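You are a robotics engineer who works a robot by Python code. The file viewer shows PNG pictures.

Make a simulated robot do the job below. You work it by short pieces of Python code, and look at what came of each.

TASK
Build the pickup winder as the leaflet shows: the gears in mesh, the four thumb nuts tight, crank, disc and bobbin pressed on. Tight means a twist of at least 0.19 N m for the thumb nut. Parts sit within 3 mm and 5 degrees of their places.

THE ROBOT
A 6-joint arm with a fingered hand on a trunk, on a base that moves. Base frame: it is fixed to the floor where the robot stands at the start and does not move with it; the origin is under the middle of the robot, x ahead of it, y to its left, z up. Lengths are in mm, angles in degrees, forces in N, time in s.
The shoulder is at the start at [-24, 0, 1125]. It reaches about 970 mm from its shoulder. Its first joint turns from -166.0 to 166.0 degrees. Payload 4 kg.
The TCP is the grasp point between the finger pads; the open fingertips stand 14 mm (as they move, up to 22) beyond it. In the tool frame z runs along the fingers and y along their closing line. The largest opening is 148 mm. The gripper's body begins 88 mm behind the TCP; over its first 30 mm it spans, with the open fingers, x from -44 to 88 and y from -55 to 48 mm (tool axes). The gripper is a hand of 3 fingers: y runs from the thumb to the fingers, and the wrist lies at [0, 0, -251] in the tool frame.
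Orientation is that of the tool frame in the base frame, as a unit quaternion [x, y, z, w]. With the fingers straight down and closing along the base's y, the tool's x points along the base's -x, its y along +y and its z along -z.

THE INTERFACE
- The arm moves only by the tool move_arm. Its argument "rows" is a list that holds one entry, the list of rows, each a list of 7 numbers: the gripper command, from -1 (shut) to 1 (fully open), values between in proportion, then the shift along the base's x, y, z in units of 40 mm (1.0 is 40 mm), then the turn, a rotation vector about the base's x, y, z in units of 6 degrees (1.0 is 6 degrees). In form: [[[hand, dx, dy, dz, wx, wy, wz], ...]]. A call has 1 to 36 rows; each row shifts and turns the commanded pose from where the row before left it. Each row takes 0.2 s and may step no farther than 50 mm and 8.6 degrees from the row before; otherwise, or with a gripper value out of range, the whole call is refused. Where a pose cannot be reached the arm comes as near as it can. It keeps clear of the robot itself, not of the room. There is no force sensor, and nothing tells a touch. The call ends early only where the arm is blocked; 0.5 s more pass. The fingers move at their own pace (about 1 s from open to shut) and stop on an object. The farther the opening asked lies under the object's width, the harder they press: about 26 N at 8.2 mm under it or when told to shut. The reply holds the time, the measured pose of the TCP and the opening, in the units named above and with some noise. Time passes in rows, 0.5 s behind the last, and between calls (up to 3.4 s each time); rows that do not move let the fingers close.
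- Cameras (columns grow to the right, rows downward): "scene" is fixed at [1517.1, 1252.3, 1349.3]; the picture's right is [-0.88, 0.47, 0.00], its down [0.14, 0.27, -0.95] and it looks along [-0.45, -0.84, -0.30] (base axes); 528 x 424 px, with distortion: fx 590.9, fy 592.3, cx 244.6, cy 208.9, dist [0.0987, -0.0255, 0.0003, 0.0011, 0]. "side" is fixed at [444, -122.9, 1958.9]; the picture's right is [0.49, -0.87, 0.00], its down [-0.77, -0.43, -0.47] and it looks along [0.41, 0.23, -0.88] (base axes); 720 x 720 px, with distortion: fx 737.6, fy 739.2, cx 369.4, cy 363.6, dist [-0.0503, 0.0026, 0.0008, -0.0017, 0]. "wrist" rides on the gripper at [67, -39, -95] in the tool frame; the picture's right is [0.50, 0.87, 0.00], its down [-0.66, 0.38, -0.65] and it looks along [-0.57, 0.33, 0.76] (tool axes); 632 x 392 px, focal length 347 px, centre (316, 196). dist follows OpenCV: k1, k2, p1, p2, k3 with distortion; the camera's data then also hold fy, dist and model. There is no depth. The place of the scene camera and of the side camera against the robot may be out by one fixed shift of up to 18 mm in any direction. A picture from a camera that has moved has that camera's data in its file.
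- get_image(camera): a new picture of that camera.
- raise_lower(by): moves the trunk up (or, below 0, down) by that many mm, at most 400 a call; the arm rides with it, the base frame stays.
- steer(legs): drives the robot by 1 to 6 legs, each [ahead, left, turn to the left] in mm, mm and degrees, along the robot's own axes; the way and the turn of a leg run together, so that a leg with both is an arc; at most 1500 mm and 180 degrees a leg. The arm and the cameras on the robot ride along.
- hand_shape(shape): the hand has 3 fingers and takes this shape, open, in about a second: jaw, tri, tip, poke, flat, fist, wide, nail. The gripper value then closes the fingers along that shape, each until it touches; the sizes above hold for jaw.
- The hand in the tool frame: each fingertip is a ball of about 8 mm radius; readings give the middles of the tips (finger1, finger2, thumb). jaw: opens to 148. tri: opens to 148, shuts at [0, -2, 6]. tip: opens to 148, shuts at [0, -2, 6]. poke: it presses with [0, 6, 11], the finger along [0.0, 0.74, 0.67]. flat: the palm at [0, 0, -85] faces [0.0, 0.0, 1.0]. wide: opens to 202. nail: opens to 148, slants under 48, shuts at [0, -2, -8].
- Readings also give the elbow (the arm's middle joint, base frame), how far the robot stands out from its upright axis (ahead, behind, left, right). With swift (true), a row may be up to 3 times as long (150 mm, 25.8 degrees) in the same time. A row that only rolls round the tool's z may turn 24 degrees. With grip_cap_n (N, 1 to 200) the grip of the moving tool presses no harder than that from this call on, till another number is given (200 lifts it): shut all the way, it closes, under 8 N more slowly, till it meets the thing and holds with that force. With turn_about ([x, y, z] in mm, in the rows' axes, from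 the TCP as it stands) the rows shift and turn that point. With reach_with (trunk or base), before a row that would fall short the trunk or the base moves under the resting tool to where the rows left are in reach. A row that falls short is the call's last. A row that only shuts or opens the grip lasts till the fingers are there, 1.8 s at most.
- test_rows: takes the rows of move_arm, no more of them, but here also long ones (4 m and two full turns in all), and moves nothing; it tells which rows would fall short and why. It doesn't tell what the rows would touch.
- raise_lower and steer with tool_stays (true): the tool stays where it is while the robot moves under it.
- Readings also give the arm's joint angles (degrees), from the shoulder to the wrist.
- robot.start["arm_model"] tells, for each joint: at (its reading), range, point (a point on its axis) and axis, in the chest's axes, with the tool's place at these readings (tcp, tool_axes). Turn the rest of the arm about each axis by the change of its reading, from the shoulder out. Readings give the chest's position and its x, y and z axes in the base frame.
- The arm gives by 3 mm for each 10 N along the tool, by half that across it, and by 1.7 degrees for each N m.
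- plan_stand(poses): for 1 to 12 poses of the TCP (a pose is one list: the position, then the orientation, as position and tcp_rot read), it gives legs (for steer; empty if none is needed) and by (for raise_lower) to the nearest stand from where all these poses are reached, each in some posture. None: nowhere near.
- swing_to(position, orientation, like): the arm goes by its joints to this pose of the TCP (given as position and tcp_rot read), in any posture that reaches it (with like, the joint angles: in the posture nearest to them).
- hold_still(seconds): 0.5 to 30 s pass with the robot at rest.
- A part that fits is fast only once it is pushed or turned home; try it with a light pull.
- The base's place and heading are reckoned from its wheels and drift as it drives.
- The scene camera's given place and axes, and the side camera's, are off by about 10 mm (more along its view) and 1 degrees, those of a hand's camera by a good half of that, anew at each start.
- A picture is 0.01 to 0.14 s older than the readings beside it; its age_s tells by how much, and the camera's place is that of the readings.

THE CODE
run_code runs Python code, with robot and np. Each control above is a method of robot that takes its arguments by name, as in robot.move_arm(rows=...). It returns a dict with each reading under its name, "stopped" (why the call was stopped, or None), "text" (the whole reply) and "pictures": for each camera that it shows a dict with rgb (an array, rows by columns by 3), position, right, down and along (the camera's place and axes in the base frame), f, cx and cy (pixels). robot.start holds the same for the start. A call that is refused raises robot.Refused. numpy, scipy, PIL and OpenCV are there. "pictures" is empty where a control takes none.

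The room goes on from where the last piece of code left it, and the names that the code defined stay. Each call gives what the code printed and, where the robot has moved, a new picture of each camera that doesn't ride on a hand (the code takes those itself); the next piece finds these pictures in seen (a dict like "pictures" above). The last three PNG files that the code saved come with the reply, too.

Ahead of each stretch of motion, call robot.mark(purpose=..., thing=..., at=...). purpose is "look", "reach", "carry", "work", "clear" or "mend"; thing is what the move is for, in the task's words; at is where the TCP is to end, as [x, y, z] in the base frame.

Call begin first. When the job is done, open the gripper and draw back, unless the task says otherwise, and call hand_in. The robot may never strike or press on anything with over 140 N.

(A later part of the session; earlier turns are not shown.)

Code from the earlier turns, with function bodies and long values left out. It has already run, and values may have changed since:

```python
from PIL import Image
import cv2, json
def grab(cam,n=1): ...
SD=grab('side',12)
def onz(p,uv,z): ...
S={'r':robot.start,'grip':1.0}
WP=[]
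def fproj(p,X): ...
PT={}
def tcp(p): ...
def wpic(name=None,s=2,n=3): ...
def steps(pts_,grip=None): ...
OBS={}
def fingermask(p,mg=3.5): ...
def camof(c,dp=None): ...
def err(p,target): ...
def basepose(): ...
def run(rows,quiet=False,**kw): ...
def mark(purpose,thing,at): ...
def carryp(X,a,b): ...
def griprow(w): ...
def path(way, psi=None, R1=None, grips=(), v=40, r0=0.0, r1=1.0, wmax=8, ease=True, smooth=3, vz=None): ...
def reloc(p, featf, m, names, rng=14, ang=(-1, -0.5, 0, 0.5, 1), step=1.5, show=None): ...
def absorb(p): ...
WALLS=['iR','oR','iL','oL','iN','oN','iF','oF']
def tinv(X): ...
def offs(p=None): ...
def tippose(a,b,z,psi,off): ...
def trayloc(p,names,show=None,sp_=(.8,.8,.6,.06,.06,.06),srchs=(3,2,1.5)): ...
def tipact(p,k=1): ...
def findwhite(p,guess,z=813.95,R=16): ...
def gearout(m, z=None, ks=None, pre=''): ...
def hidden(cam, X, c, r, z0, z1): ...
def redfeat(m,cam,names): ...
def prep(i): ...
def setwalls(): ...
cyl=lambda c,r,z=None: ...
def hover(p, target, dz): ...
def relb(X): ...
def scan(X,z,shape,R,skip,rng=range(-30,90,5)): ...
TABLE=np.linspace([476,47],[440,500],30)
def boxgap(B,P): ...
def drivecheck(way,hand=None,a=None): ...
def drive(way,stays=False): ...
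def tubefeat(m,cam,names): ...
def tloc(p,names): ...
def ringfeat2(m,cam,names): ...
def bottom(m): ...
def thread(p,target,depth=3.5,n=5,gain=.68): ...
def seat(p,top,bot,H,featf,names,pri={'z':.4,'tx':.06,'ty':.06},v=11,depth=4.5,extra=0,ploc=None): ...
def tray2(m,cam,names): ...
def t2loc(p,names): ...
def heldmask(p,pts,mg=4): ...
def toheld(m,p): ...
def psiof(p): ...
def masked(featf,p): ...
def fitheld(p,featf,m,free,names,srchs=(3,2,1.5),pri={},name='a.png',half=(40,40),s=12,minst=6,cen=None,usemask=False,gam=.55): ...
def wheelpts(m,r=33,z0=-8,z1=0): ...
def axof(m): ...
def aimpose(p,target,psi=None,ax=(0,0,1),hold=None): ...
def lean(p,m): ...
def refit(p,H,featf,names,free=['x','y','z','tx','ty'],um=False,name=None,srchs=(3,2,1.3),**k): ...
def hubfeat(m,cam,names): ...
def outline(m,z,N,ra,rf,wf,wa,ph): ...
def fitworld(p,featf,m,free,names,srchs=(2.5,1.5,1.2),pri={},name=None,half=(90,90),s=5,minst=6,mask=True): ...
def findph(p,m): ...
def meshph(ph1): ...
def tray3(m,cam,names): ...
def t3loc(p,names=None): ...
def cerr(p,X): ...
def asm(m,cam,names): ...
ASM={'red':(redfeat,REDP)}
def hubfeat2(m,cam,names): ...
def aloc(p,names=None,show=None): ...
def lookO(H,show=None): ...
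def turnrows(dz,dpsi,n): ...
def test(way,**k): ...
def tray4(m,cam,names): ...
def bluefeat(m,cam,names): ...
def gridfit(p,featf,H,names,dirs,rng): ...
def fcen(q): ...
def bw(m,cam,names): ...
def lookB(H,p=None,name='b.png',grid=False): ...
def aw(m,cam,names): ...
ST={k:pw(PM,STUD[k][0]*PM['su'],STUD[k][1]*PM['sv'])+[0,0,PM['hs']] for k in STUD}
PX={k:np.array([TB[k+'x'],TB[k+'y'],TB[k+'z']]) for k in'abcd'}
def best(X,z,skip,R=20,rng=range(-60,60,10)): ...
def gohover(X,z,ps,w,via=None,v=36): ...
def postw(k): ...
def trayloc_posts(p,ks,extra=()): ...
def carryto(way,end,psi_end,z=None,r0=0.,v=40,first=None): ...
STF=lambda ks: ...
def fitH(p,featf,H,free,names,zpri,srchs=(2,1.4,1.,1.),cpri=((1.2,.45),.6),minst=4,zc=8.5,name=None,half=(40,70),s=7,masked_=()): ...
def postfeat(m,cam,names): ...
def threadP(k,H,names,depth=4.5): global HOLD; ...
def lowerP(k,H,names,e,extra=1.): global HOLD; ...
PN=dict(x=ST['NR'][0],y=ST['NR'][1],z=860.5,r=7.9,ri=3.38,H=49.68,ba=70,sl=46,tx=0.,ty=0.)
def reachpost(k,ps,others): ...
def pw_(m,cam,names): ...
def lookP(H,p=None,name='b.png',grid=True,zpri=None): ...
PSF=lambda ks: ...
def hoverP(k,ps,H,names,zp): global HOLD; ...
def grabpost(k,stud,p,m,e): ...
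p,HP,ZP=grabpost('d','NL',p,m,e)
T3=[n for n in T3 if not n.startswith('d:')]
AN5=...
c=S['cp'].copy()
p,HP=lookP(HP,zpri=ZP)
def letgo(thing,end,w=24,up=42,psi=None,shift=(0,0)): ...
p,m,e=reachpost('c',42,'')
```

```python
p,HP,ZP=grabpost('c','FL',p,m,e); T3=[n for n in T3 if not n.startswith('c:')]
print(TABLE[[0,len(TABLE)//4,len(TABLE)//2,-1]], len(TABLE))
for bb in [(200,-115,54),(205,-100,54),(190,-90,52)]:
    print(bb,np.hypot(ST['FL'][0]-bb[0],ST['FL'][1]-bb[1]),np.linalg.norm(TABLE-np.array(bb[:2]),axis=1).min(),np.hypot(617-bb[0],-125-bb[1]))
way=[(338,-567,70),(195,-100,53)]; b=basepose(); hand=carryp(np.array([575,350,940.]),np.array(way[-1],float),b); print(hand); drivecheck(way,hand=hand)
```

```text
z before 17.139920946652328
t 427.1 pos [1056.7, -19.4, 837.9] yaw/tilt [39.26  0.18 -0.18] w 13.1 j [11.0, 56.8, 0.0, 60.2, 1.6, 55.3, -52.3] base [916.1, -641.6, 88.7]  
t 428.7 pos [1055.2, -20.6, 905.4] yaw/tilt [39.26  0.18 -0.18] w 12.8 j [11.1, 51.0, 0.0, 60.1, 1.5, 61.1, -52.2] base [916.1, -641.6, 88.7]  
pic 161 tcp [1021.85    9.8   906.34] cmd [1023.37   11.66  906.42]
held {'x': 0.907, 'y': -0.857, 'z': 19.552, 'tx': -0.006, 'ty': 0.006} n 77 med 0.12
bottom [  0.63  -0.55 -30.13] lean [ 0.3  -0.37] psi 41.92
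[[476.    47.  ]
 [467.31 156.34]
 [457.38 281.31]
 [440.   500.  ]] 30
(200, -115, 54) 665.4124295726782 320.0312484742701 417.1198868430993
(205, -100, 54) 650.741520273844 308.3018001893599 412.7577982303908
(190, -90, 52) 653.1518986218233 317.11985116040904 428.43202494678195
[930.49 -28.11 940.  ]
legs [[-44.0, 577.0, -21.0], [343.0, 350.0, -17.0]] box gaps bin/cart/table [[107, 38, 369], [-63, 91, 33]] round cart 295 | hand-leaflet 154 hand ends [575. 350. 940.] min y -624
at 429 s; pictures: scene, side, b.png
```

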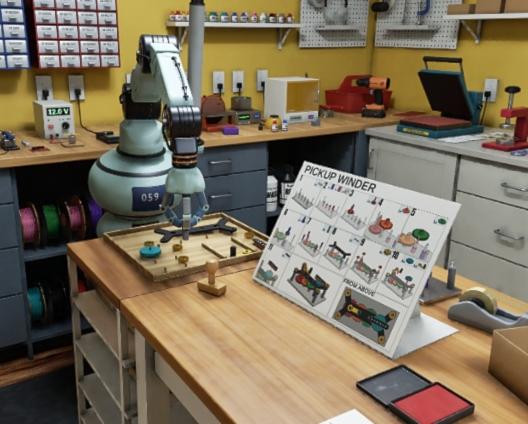

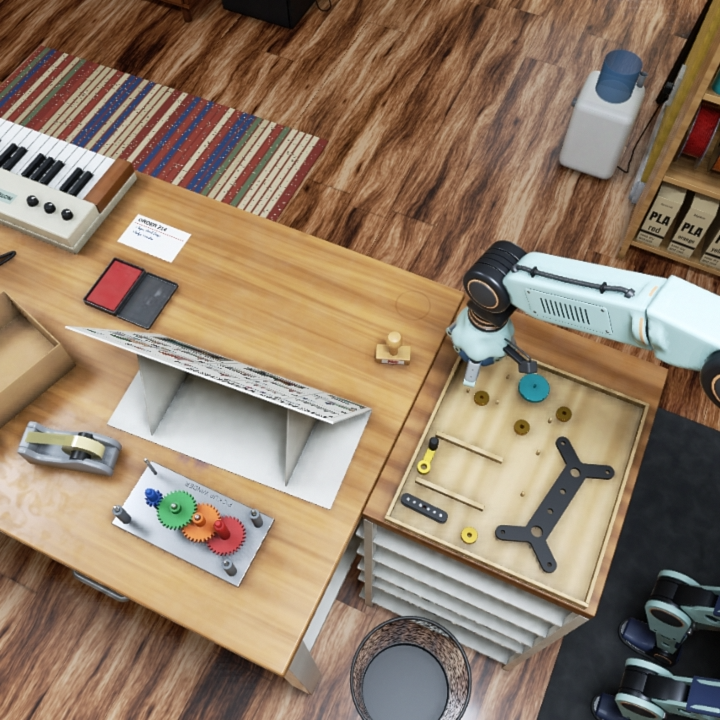

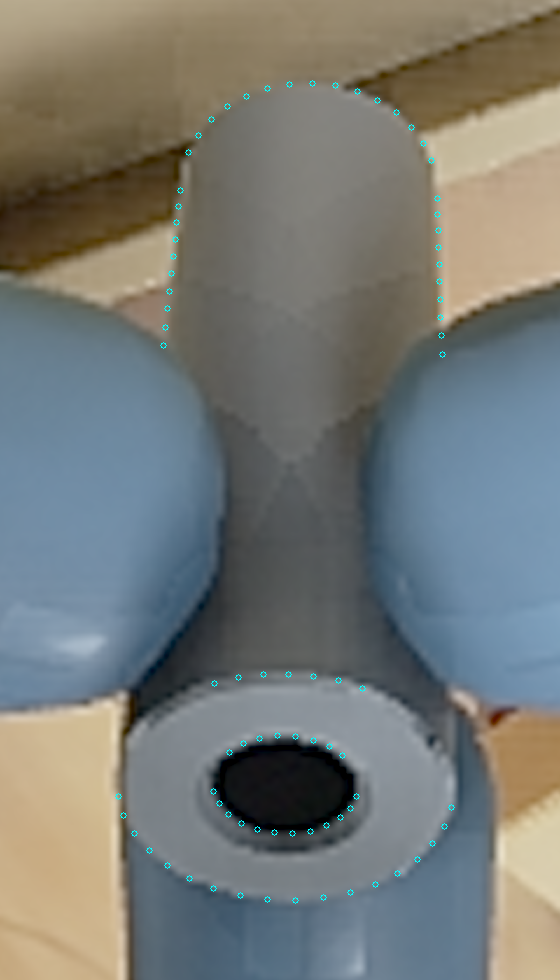

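```python
p=carryto([(338,-567,70),(187,-92,53)],[575,352,940],10)
p,HP=lookP(HP,p,zpri=ZP); HOLD=bottom(HP)
AN4=['eN','eF','eR','eL','gr.teeth','gr.foot','gr.top','bl.shaft','bl.teeth','or.teeth','red.teeth']+STF(['FL'])+PSF(['NL','FR'])
reloc(p,asm,{},AN4,rng=12,show='a.png'); S['cp']=tcp(p)[0]; test([[628,394,912],[628,394,840]])
```

```text
legs [[-44.0, 577.0, -21.0], [347.0, 361.0, -17.0]] box gaps bin/cart/table [[107, 38, 369], [-59, 91, 31]] round cart 295 | hand-leaflet 154 hand ends [575. 352. 940.] min y -624
t 430.0 pos [970.1, -56.1, 941.4] yaw/tilt [45.65  0.26 -0.02] w 12.8 j [4.0, 40.1, 0.0, 75.6, 0.5, 56.5, -51.1] base [916.1, -641.6, 88.7]  
legs [[-44.0, 577.0, -21.0], [347.0, 361.0, -17.0]] box gaps bin/cart/table [[107, 38, 369], [-59, 91, 31]] round cart 295 | hand-leaflet 154 hand ends [575. 352. 940.] min y -624
t 439.5 pos [608.4, 343.1, 940.1] yaw/tilt [ 6.88  0.12 -0.11] w 12.4 j [4.0, 40.2, 0.0, 75.4, 0.6, 56.6, -51.1] base [196.9, -81.8, 50.1]  
base [167.35 -90.53  52.73] cp [558.94 352.78 940.1 ] psi cmd [9.51 0.   0.  ]
pic 162 tcp [559.2  352.09 940.42] cmd [558.94 352.78 940.1 ]
held {'x': 0.867, 'y': -0.642, 'z': 19.53, 'tx': 0.007, 'ty': -0.006} n 78 med 0.17
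bottom [  1.21  -0.94 -30.15] lean [-0.61  0.12] psi 9.5
162 n 541 med 0.35 dp [ 0.68 -0.27 -1.33 -0.06 -0.1   0.48]
162 n 527 med 0.34 dp [ 0.01  0.   -1.32 -0.06 -0.1   0.  ]
st [-32.13  24.54   2.61] base [169.12 -84.6   52.71] tcp [561.3  357.79 939.16] cmd [560.87 358.57 940.1 ]
every row is in reach
fingertips at the last pose, as now bent (base frame): [[666.0, 380.0, 850.0], [689.0, 383.0, 850.0], [679.0, 362.0, 850.0]]
at 440 s; pictures: scene, side, b.png, a.png
```

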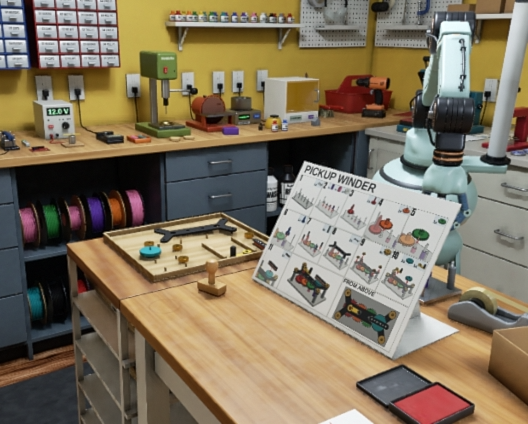

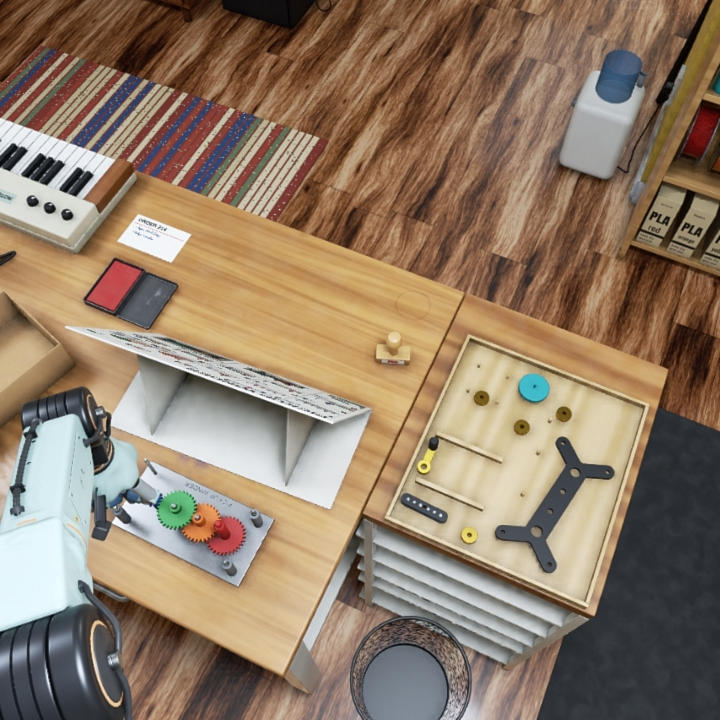

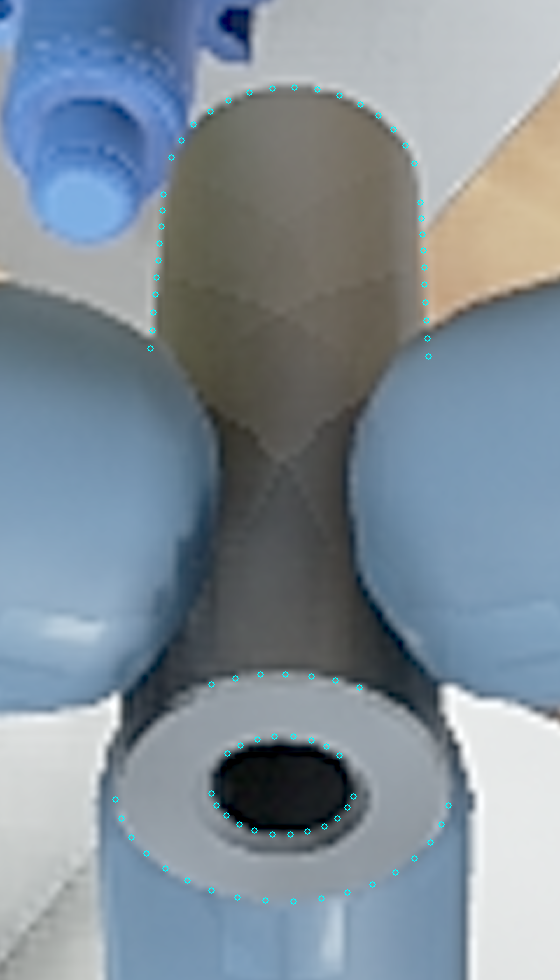

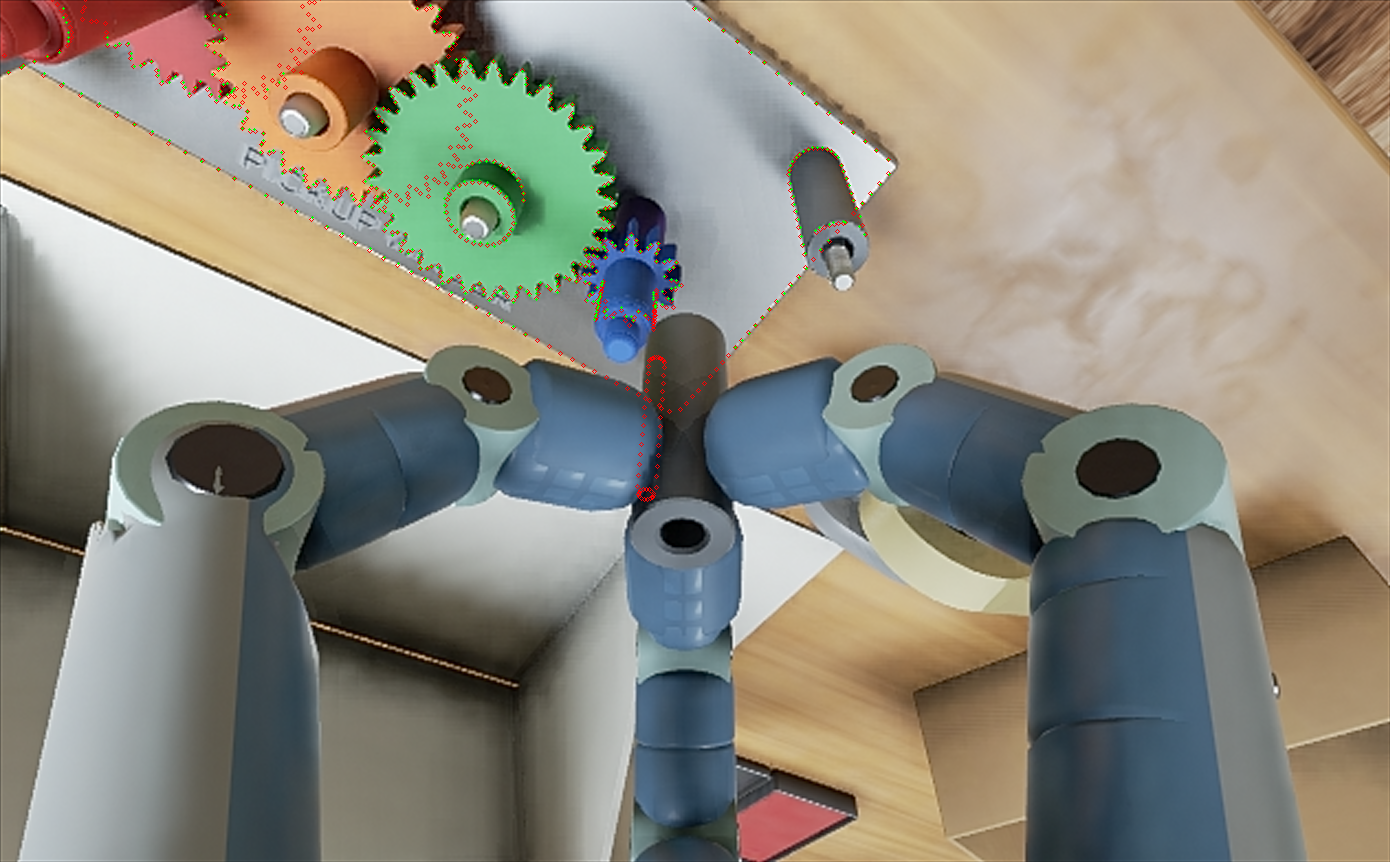

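```python
tip=onz(camof(152),(775/2.2,525/2.2),805.5); print('gusset tip',tip, onz(SD,(153,432),805.5) if True else '')
# slope edge: a plane from each view
def plane(cam,a,b):
    A=onz(cam,a,800);B=onz(cam,b,800); n=np.cross(A-cam['position'],B-cam['position']); return n/np.linalg.norm(n)
n1=plane(camof(152),(775/2.2,525/2.2),(770/2.2,780/2.2)); n2=plane(camof(SD['id']) if 'id' in SD else SD,(153,432),(139,358)); d=np.cross(n1,n2); d/=d[2]; print('edge dir per mm z',d)
n1=plane(camof(118),(375/2,520/2),(300/2,350/2))
q=grab('side',3); Image.fromarray(q['rgb']).crop((40,300,300,560)).resize((1040,1040),Image.LANCZOS).save('a.png')
```

```text
gusset tip [652.01 464.03 805.5 ] [686.8  432.54 805.5 ]
edge dir per mm z [0.28 0.04 1.  ]
at 440 s; pictures: a.png
```

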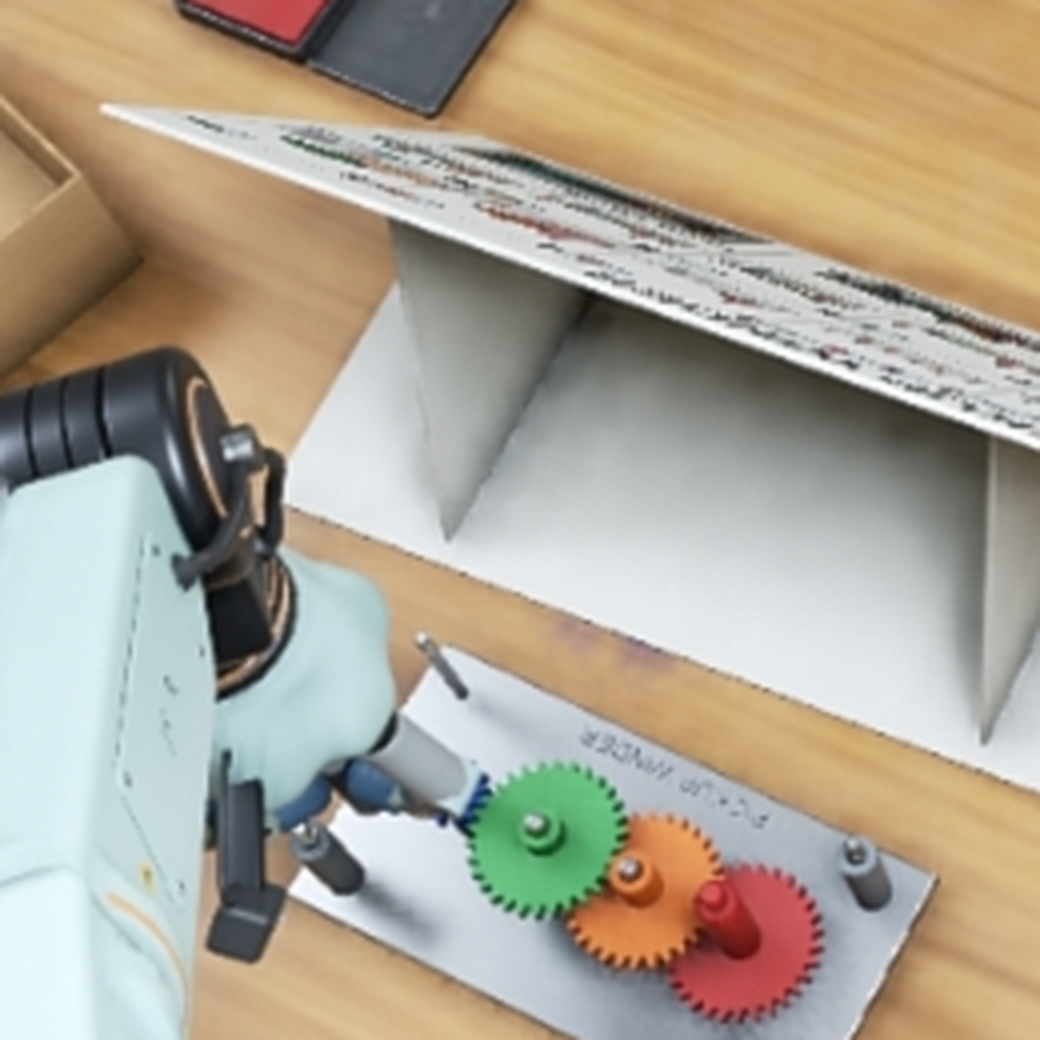

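```python
print(onz(camof(151),(775/2.2,525/2.2),805.5))
n1=plane(camof(151),(775/2.2,525/2.2),(772/2.2,790/2.2)); n2=plane(SD,(152.5,435),(137,355)); d=np.cross(n1,n2); d/=d[2]; print('edge dir per mm z',d)
AN5=['eN','eF','eL','gr.teeth','gr.foot','gr.top','bl.shaft','bl.teeth','bl.pinfoot','bl.top','a2t']+STF(['FL'])+PSF(['NL'])
p,HP,e=hoverP('FL',10,HP,AN5,ZP)
```

```text
[679.8  445.52 805.5 ]
edge dir per mm z [0.28 0.05 1.  ]
t 441.0 pos [676.9, 376.6, 912.2] yaw/tilt [7.45 0.32 0.37] w 12.4 j [6.4, 55.9, 0.0, 48.8, 1.4, 67.8, -54.1] base [196.9, -81.7, 50.1]  
pic 163 tcp [627.74 394.42 912.15] cmd [627.26 394.75 910.79]
held {'x': 0.877, 'y': -0.627, 'z': 19.51, 'tx': 0.006, 'ty': -0.005} n 78 med 0.18
bottom [  1.16  -0.89 -30.17] lean [ 0. -0.] psi 9.98
163 n 149 med 0.28 dp [ 0.    0.27 -1.   -0.05 -0.01  0.03]
tcp [627.72 394.64 911.11] to go [-0.44  0.11 -4.3 ]
at 441 s; pictures: scene, side, b.png, a.png
```

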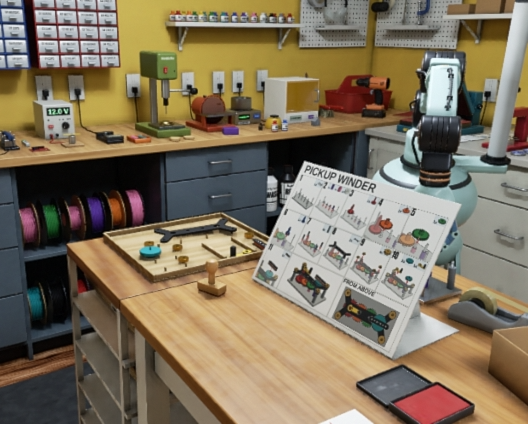

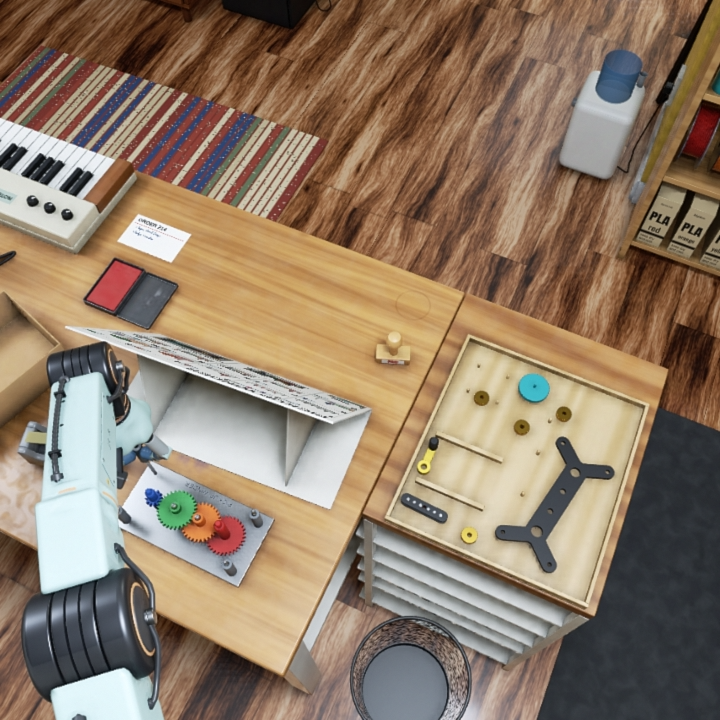

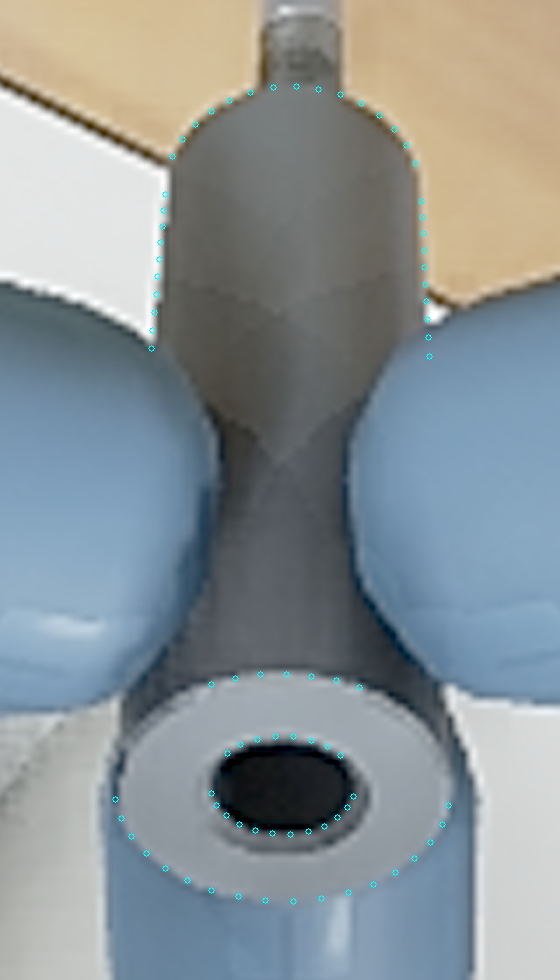

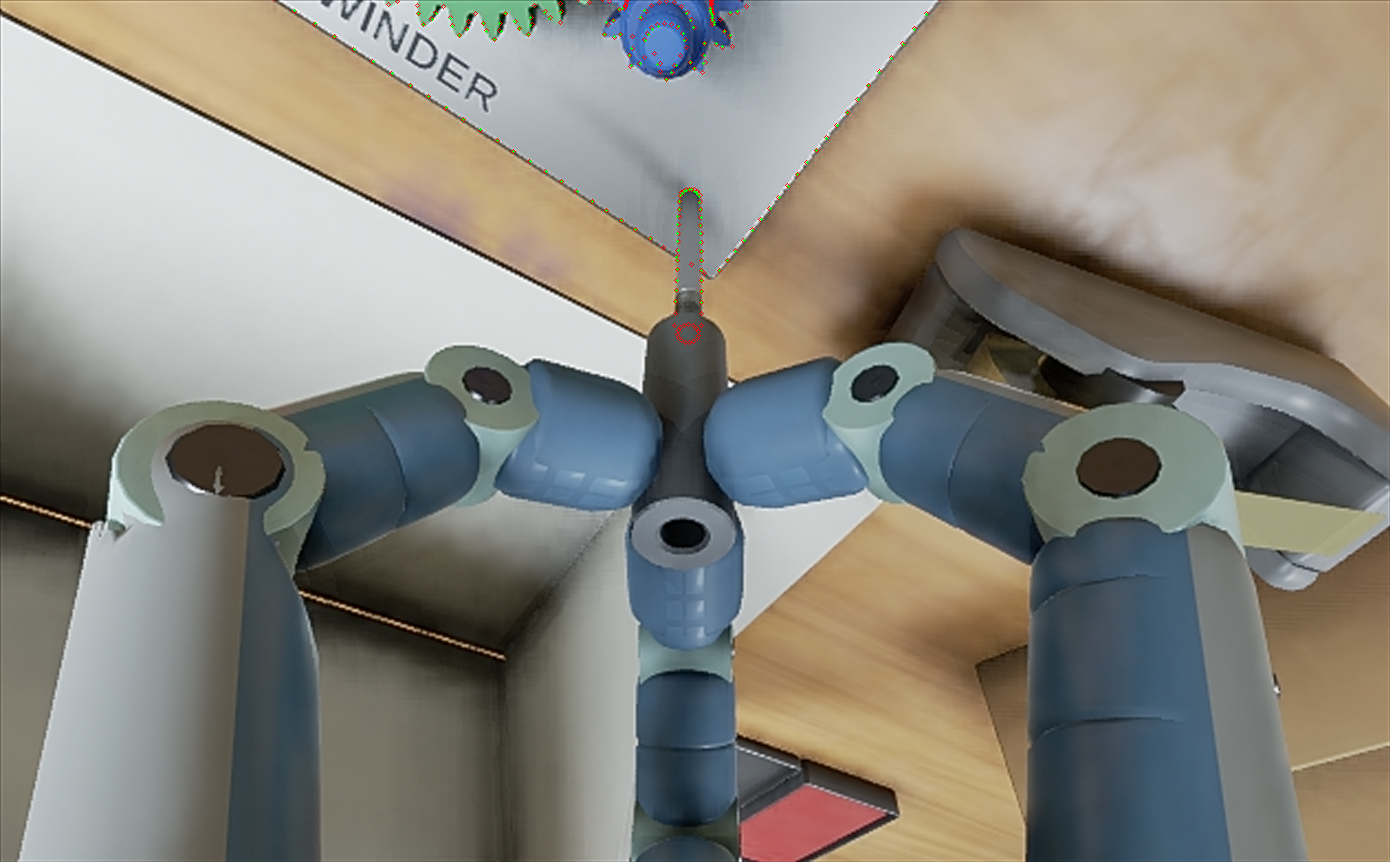

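```python
o0=offs(p)[2]; p,HP2,e=threadP('FL',HP,AN5,depth=5)
free=abs(offs(p)[2]-o0)<1.6 and np.linalg.norm(bottom(HP2)-bottom(HP))<1.2 and np.linalg.norm(e[:2])<1.6; print('free',free)
if free: p,HP3,e=lowerP('FL',HP2,['eF','eL','gr.teeth','gr.foot','gr.top','bl.shaft','bl.teeth','bl.pinfoot','bl.top','a2t'],e,extra=.2)
```

```text
t 442.3 pos [676.8, 378.0, 902.6] yaw/tilt [7.34 0.33 0.25] w 12.5 j [6.3, 56.5, 0.0, 49.1, 1.4, 66.9, -54.1] base [196.9, -81.7, 50.1]  
pic 164 tcp [627.3  395.55 903.13] cmd [627.   394.82 901.49]
held {'x': 0.826, 'y': -0.661, 'z': 19.565, 'tx': 0.007, 'ty': -0.005} n 76 med 0.17
bottom [  1.19  -0.89 -30.11] lean [-0.11 -0.13] psi 10.03
164 n 167 med 0.27 dp [ 0.37 -0.47 -0.96 -0.08  0.   -0.02]
tcp [627.71 394.96 902.1 ] to go [-0.47 -0.24  4.66]
moved [0.03 0.   0.06] off [0.71 0.14 0.6 ]
free True
t 444.0 pos [675.9, 376.1, 842.4] yaw/tilt [7.34 0.33 0.25] w 13.0 j [6.2, 61.4, 0.0, 49.5, 1.5, 61.6, -54.2] base [196.9, -81.7, 50.1]  
pic 165 tcp [626.25 394.72 842.2 ] cmd [627.   394.82 840.31]
held {'x': 0.635, 'y': -0.511, 'z': 19.556, 'tx': 0.02, 'ty': -0.011} n 72 med 0.21
bottom [  1.65  -1.07 -30.12] lean [-0.94  0.13] psi 10.02
165 n 191 med 0.31 dp [ 0.46 -0.   -0.97 -0.08  0.07 -0.03]
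tcp [626.63 394.55 841.07] to go [0.14 0.28 0.06]
moved [ 0.46 -0.18 -0.01] off [-0.37 -0.26  0.76]
at 444 s; pictures: scene, side, b.png, a.png
```

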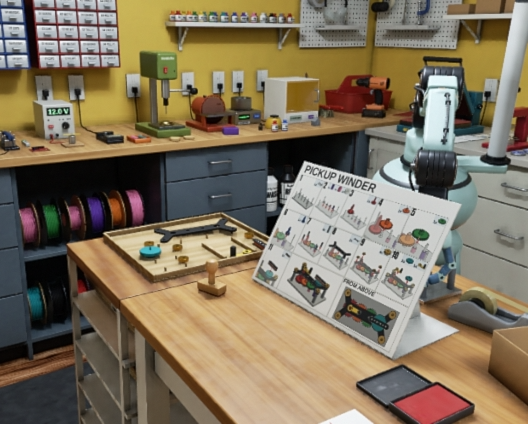

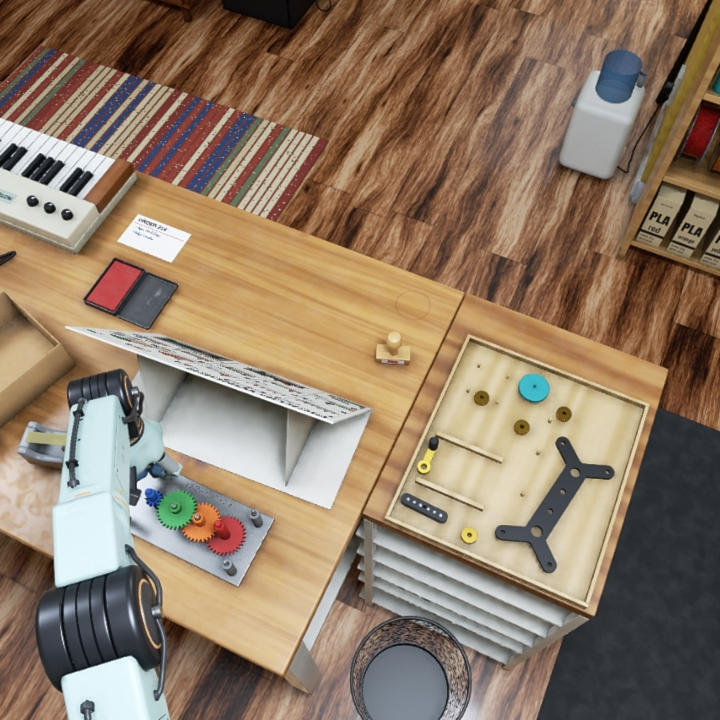

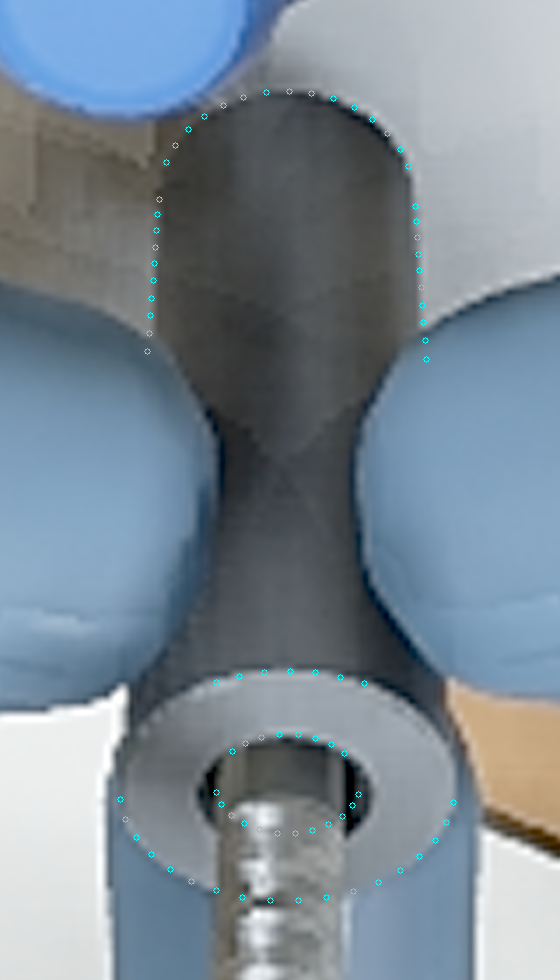

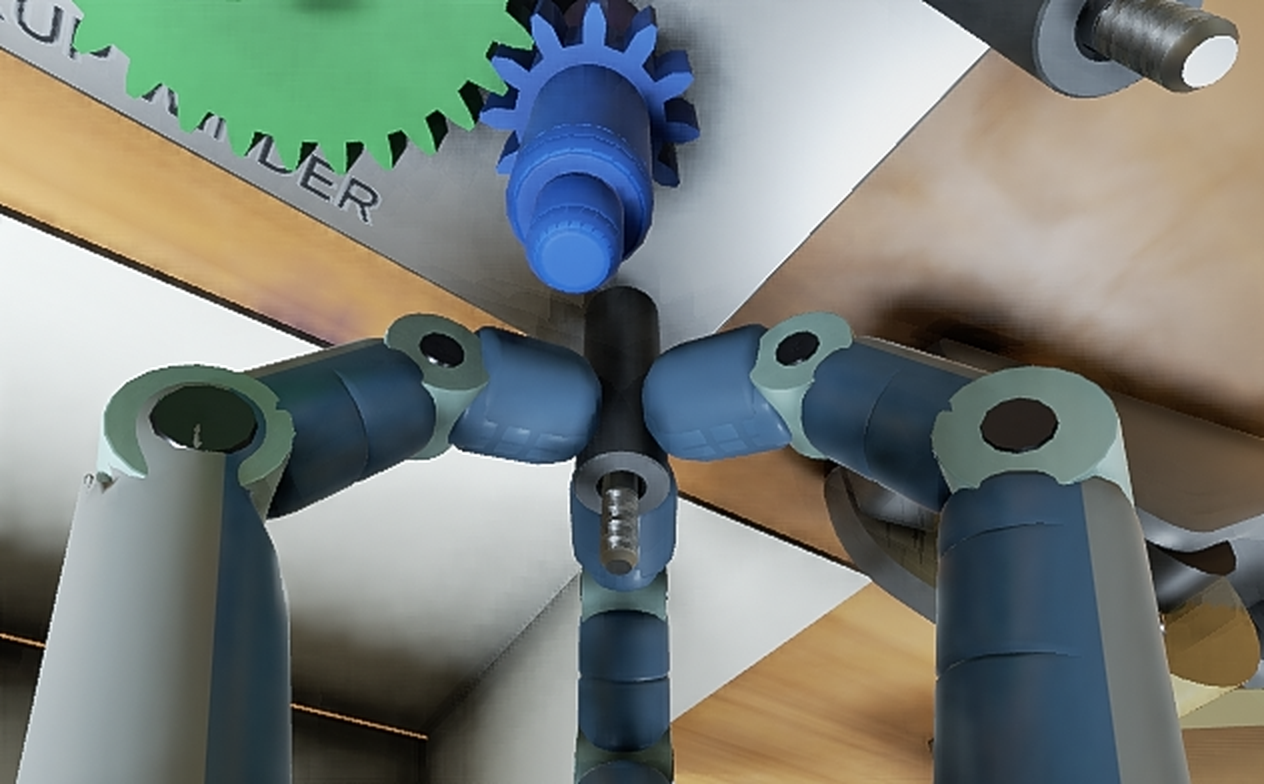

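```python
p1,p=letgo('post',[540,330,928],w=25,shift=(.8,-.3))
OBS['pFL']=[cyl(ST['FL'][:2],8,860.8)]; ASM['pFL']=(postfeat,dict(PN,x=ST['FL'][0],y=ST['FL'][1],z=860.8))
for q in WP:
    if q['r']['shape']!='nail': print(q['id'],q['r']['shape'],q['r']['width'],q['r']['fingertips'])
```

```text
t 444.9 pos [675.8, 376.1, 842.3] yaw/tilt [7.34 0.33 0.25] w 24.8 j [6.2, 61.4, 0.0, 49.5, 1.5, 61.5, -54.1] base [196.9, -81.7, 50.1]  
pic 166 tcp [626.38 394.86 842.13] cmd [627.   394.82 840.31]
t 447.3 pos [586.8, 316.7, 931.1] yaw/tilt [7.34 0.33 0.25] w 25.0 j [4.4, 36.2, 0.0, 85.3, 1.3, 50.9, -52.5] base [196.9, -81.7, 50.1]  
pic 167 tcp [539.75 330.3  930.4 ] cmd [540. 330. 928.]
0 jaw 147.9 [[70.8, 41.1, 5.9], [-70.0, 41.7, 5.8], [0.2, -82.7, 6.2]]
1 jaw 147.9 [[70.8, 41.1, 5.9], [-70.0, 41.7, 5.8], [0.2, -82.7, 6.2]]
2 jaw 147.9 [[70.8, 41.1, 5.9], [-70.0, 41.7, 5.8], [0.2, -82.7, 6.2]]
3 jaw 84.6 [[40.8, 23.8, 5.6], [-41.7, 24.3, 6.4], [-0.2, -51.8, 5.9]]
4 jaw 70.6 [[36.2, 20.8, 4.5], [-36.1, 20.4, 5.2], [-0.4, -43.4, 5.6]]
5 jaw 73.6 [[38.5, 23.0, 6.2], [-38.2, 23.0, 6.3], [-0.4, -43.4, 5.6]]
6 jaw 73.4 [[38.5, 23.0, 6.2], [-38.2, 23.0, 6.3], [-0.4, -43.4, 5.6]]
7 jaw 74.1 [[38.5, 23.0, 6.2], [-38.2, 23.0, 6.3], [-0.4, -43.4, 5.6]]
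8 jaw 73.5 [[38.5, 23.0, 6.2], [-38.5, 22.3, 6.0], [-0.4, -43.4, 5.6]]
9 jaw 73.8 [[38.5, 23.0, 6.2], [-39.4, 23.1, 6.2], [-0.4, -43.4, 5.6]]
10 jaw 29.1 [[14.9, 9.0, 2.8], [-15.6, 9.4, 3.4], [-0.2, -18.7, 4.1]]
11 jaw 30.6 [[18.8, 10.7, 6.1], [-18.5, 11.7, 4.8], [0.4, -23.0, 6.3]]
12 jaw 30.6 [[18.8, 10.7, 6.1], [-18.5, 11.7, 4.8], [0.4, -23.0, 6.3]]
13 jaw 30.6 [[18.8, 10.7, 6.1], [-19.9, 11.4, 6.2], [0.4, -23.0, 6.3]]
14 jaw 30.0 [[18.8, 10.7, 6.1], [-20.2, 12.6, 6.3], [0.4, -23.0, 6.3]]
15 jaw 23.1 [[15.8, 10.3, 5.7], [-16.3, 8.9, 6.5], [-0.3, -18.4, 6.1]]
16 jaw 23.5 [[17.5, 9.7, 6.4], [-16.5, 10.2, 6.7], [-0.3, -18.4, 6.1]]
17 jaw 12.2 [[10.8, 6.0, 5.9], [-11.5, 5.0, 4.8], [-0.1, -12.9, 5.3]]
18 jaw 10.1 [[7.3, 4.2, 4.3], [-6.6, 3.3, 3.6], [0.2, -9.5, 4.3]]
19 jaw 24.3 [[17.6, 9.6, 4.8], [-18.1, 10.9, 6.2], [-0.4, -21.8, 5.4]]
20 jaw 21.6 [[15.7, 8.8, 6.5], [-16.9, 8.9, 5.3], [0.3, -17.5, 5.5]]
21 jaw 18.2 [[15.7, 9.5, 6.2], [-16.7, 9.1, 5.3], [0.3, -17.5, 5.5]]
22 jaw 19.6 [[15.1, 9.1, 4.6], [-14.7, 7.7, 4.7], [0.6, -15.6, 5.7]]
23 jaw 13.2 [[10.9, 7.0, 5.8], [-13.1, 6.7, 5.0], [0.1, -14.9, 5.8]]
24 jaw 10.9 [[8.0, 4.1, 2.4], [-9.3, 4.3, 4.3], [0.5, -9.5, 4.2]]
25 jaw 21.9 [[16.7, 8.9, 5.9], [-17.1, 9.5, 5.6], [0.5, -18.7, 5.8]]
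26 jaw 17.1 [[15.5, 8.6, 6.2], [-15.4, 8.9, 5.6], [-0.4, -16.5, 6.1]]
28 jaw 20.3 [[16.0, 9.8, 5.7], [-16.4, 9.0, 6.3], [0.3, -17.6, 5.4]]
29 jaw 15.2 [[13.0, 8.2, 6.4], [-12.4, 7.9, 5.8], [-0.2, -14.9, 6.1]]
30 jaw 15.6 [[13.0, 8.2, 6.4], [-12.4, 7.9, 5.8], [-0.2, -14.9, 6.1]]
at 447 s; pictures: scene, side, a.png
```

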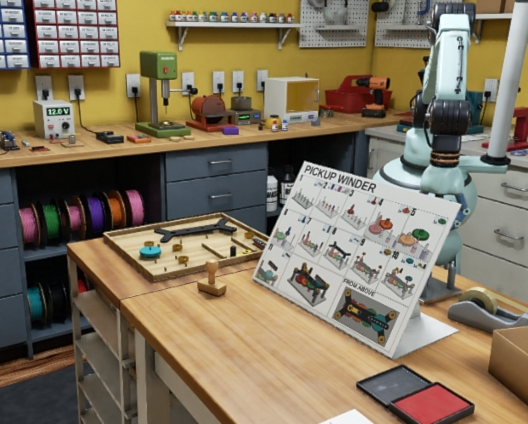

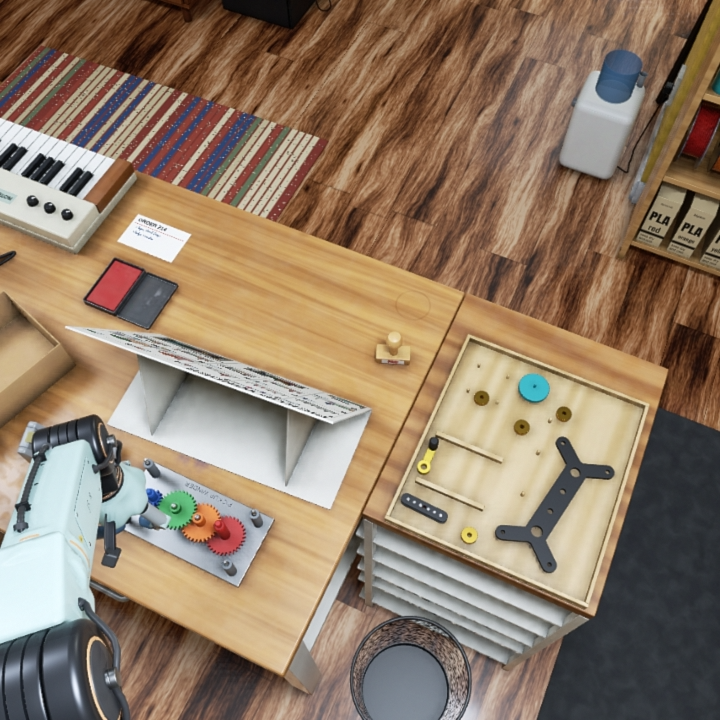

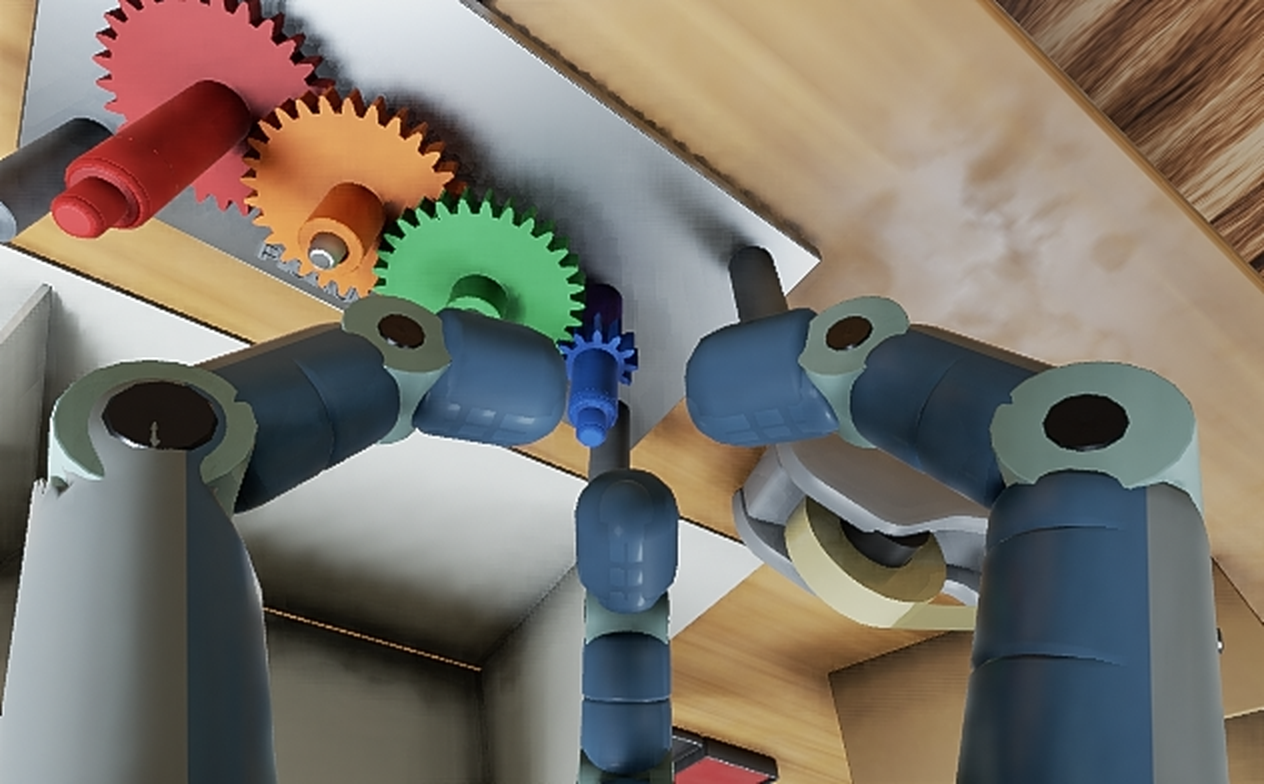

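```python
BC=(PT['bN']+PT['bF'])/2
vis=[]
for q in WP:
    u=fproj(camof(q['id']),np.array([PT[k] for k in('bN','bs1','bs2','bF','bNR','bNL','bFR','bFL')])); cam=camof(q['id']); dep=(BC-cam['position'])@cam['along']
    ok=(u[:,0]>0)&(u[:,0]<632)&(u[:,1]>0)&(u[:,1]<392)
    if dep>0 and dep<330 and ok.any():
        mk=fingermask(q); n=sum(1 for a,o in zip(u,ok) if o and not mk[int(a[1]),int(a[0])])
        if n>=3: vis.append((q['id'],n,int(dep)))
print(vis)
def sheet(ids,name,cols=2,s=1.):
    ims=[cv2.putText(WP[i]['rgb'].copy(),str(i),(5,20),0,.7,(255,0,255),2) for i in ids]
    while len(ims)%cols: ims.append(np.zeros_like(ims[0]))
    im=np.vstack([np.hstack(ims[i:i+cols]) for i in range(0,len(ims),cols)]); Image.fromarray(im).resize((int(im.shape[1]*s),int(im.shape[0]*s)),Image.LANCZOS).save(name)
sheet([3,4,5,8,9,12],'a.png')
```

```text
[(2, 8, 310), (3, 7, 269), (4, 6, 270), (5, 4, 244), (7, 4, 230), (8, 3, 239), (9, 4, 236), (10, 4, 222), (11, 4, 222), (12, 3, 250), (13, 4, 223), (14, 4, 223), (15, 3, 209), (19, 3, 210), (26, 3, 197), (27, 5, 215), (28, 4, 212), (29, 3, 202), (30, 4, 185), (31, 3, 148), (32, 3, 133), (33, 3, 131), (34, 3, 131), (35, 3, 153), (42, 5, 294), (49, 3, 214), (50, 3, 204), (51, 3, 200), (83, 4, 177), (86, 3, 203)]
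at 447 s; pictures: a.png
```

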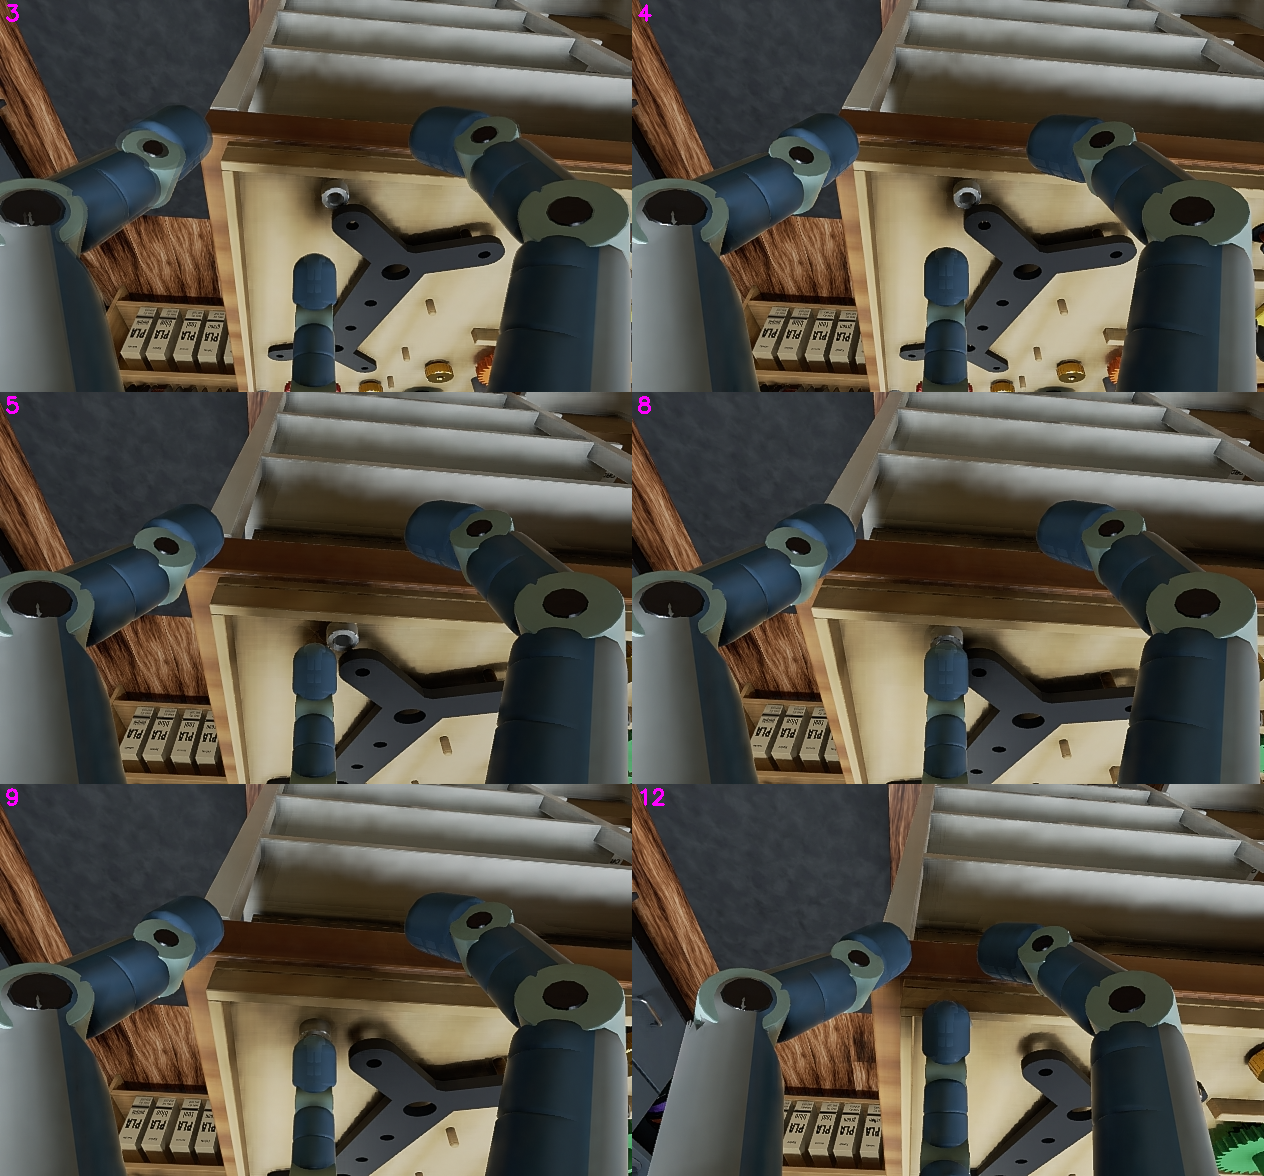

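```python
def bframe(m):
    n=np.array([-m['tx'],-m['ty'],1.]); n/=np.linalg.norm(n); a=np.radians(m['th']); u=np.array([np.cos(a),np.sin(a),m['tx']*np.cos(a)+m['ty']*np.sin(a)]); u/=np.linalg.norm(u)
    return np.array([m['x'],m['y'],m['z']]),np.c_[u,np.cross(n,u),n]
def bpt(m,u,v,w=0.):
    c,R=bframe(m); return c+np.stack(np.broadcast_arrays(u,v,w),-1)@R.T
BH={'hN':(-3,0,'rN'),'h1':(-1,0,'r1'),'h2':(1,0,'r1'),'hF':(3,0,'rF')}; BA={'NR':(-1,-1),'NL':(-1,1),'FR':(1,-1),'FL':(1,1)}
def bloc(m,n):
    # outline pieces in the bridge's own plane: points, next points, outward normals
    def C(cu,cv,r,a,sg=1): a=np.radians(a); d=np.c_[np.cos(a),np.sin(a)]; d2=np.c_[np.cos(a+.02),np.sin(a+.02)]; return [cu,cv]+r*d,[cu,cv]+r*d2,sg*d
    def L(a,b,nn,k): a=np.array(a,float);b=np.array(b,float); P=a+(b-a)*np.linspace(0,1,k)[:,None]; return P,P+(b-a)/np.linalg.norm(b-a)*.2,np.tile(nn,(k,1))
    if n in BH: return C(BH[n][0]*m['hu'],0,m[BH[n][2]],np.arange(0,360,15.),-1)
    if n in('sR','sL'): s=-1 if n=='sR' else 1; return L((-58,s*m['w']),(58,s*m['w']),(0,s),50)
    k=n[1:3]; a,b=BA[k]; E=np.array([a*m['su'],b*m['sv']]); O=np.array([a*m['ju'],0]); d=(E-O)/np.linalg.norm(E-O); nn=np.array([-d[1],d[0]])*a*b
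    if n[0]=='o': return C(*E,m['rh'],np.arange(0,360,24.),-1)
    if n[0]=='e': return C(*E,m['aw'],np.degrees(np.arctan2(d[1],d[0]))+np.linspace(-80,80,12))
    if n[0]=='i': return L(O+d*20+nn*m['aw'],E+nn*m['aw'],nn,14)
    if n[0]=='x': return L(O+d*20-nn*m['aw'],E-nn*m['aw'],-nn,14)
BVIS={}
def brfeat(m,cam,names):
    F={}
    for n in names:
        low=n.endswith('_'); P,P2,N=bloc(m,n.rstrip('_')); w=-m['t'] if low else 0.
        X,X2=bpt(m,P[:,0],P[:,1],w),bpt(m,P2[:,0],P2[:,1],w)
        if low:
            key=(n,tuple(np.round(cam['position']/25))); key=(n,cam.get('id'),m.get('held',0))
            if key not in BVIS: c,R=bframe(m); v=(cam['position']-X); v/=np.linalg.norm(v,axis=1)[:,None]; BVIS[key]=((np.c_[N,np.zeros(len(N))]@R.T)*v).sum(1)>.2
            k=BVIS[key]
            if k.sum()==0: continue
            X,X2=X[k],X2[k]
        F[n]=(X,X2)
    return F
BOUT=['sR','sL']+[a+k for a in'eix' for k in BA]; BALL=list(BH)+['o'+k for k in BA]+BOUT+[n+'_' for n in BOUT]
pts=np.array([PT[k] for k in('bN','bs1','bs2','bF','bNR','bNL','bFR','bFL')]); co=np.linalg.lstsq(np.c_[pts[:,:2]-BC[:2],np.ones(8)],pts[:,2],rcond=None)[0]
d=PT['bF']-PT['bN']; BM=dict(x=BC[0],y=BC[1],z=co[2],tx=co[0],ty=co[1],th=np.degrees(np.arctan2(d[1],d[0])),hu=21.02,su=97.45,sv=42.7,ju=63.,w=17.5,aw=12.,t=6.,rN=9.05,rF=7.9,r1=4.3,rh=3.45); print(BM)
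def drawfeat(p,F,name,s=2.2,cam=None):
    cam=cam or camof(p['id']); im=np.array(Image.fromarray(p['rgb']).resize((int(p['rgb'].shape[1]*s),int(p['rgb'].shape[0]*s)),Image.LANCZOS))
    for X,_ in F.values():
        for a in (fproj(cam,X)+.5)*s-.5:
            if np.all(np.abs(a)<1e4): cv2.circle(im,(int(round(a[0])),int(round(a[1]))),2,(255,0,255),1)
    Image.fromarray(im).save(name)
drawfeat(WP[83],brfeat(BM,camof(83),BALL),'a.png'); drawfeat(WP[42],brfeat(BM,camof(42),BALL),'b.png'); sheet([27,30,31,33,49,86],'c.png')
```

```text
{'x': np.float64(910.9338118483529), 'y': np.float64(-204.05235752659286), 'z': np.float64(818.4542830114495), 'tx': np.float64(-0.057547917264325704), 'ty': np.float64(0.009816992716186947), 'th': np.float64(-7.589235270799426), 'hu': 21.02, 'su': 97.45, 'sv': 42.7, 'ju': 63.0, 'w': 17.5, 'aw': 12.0, 't': 6.0, 'rN': 9.05, 'rF': 7.9, 'r1': 4.3, 'rh': 3.45}
at 447 s; pictures: a.png, b.png, c.png
```

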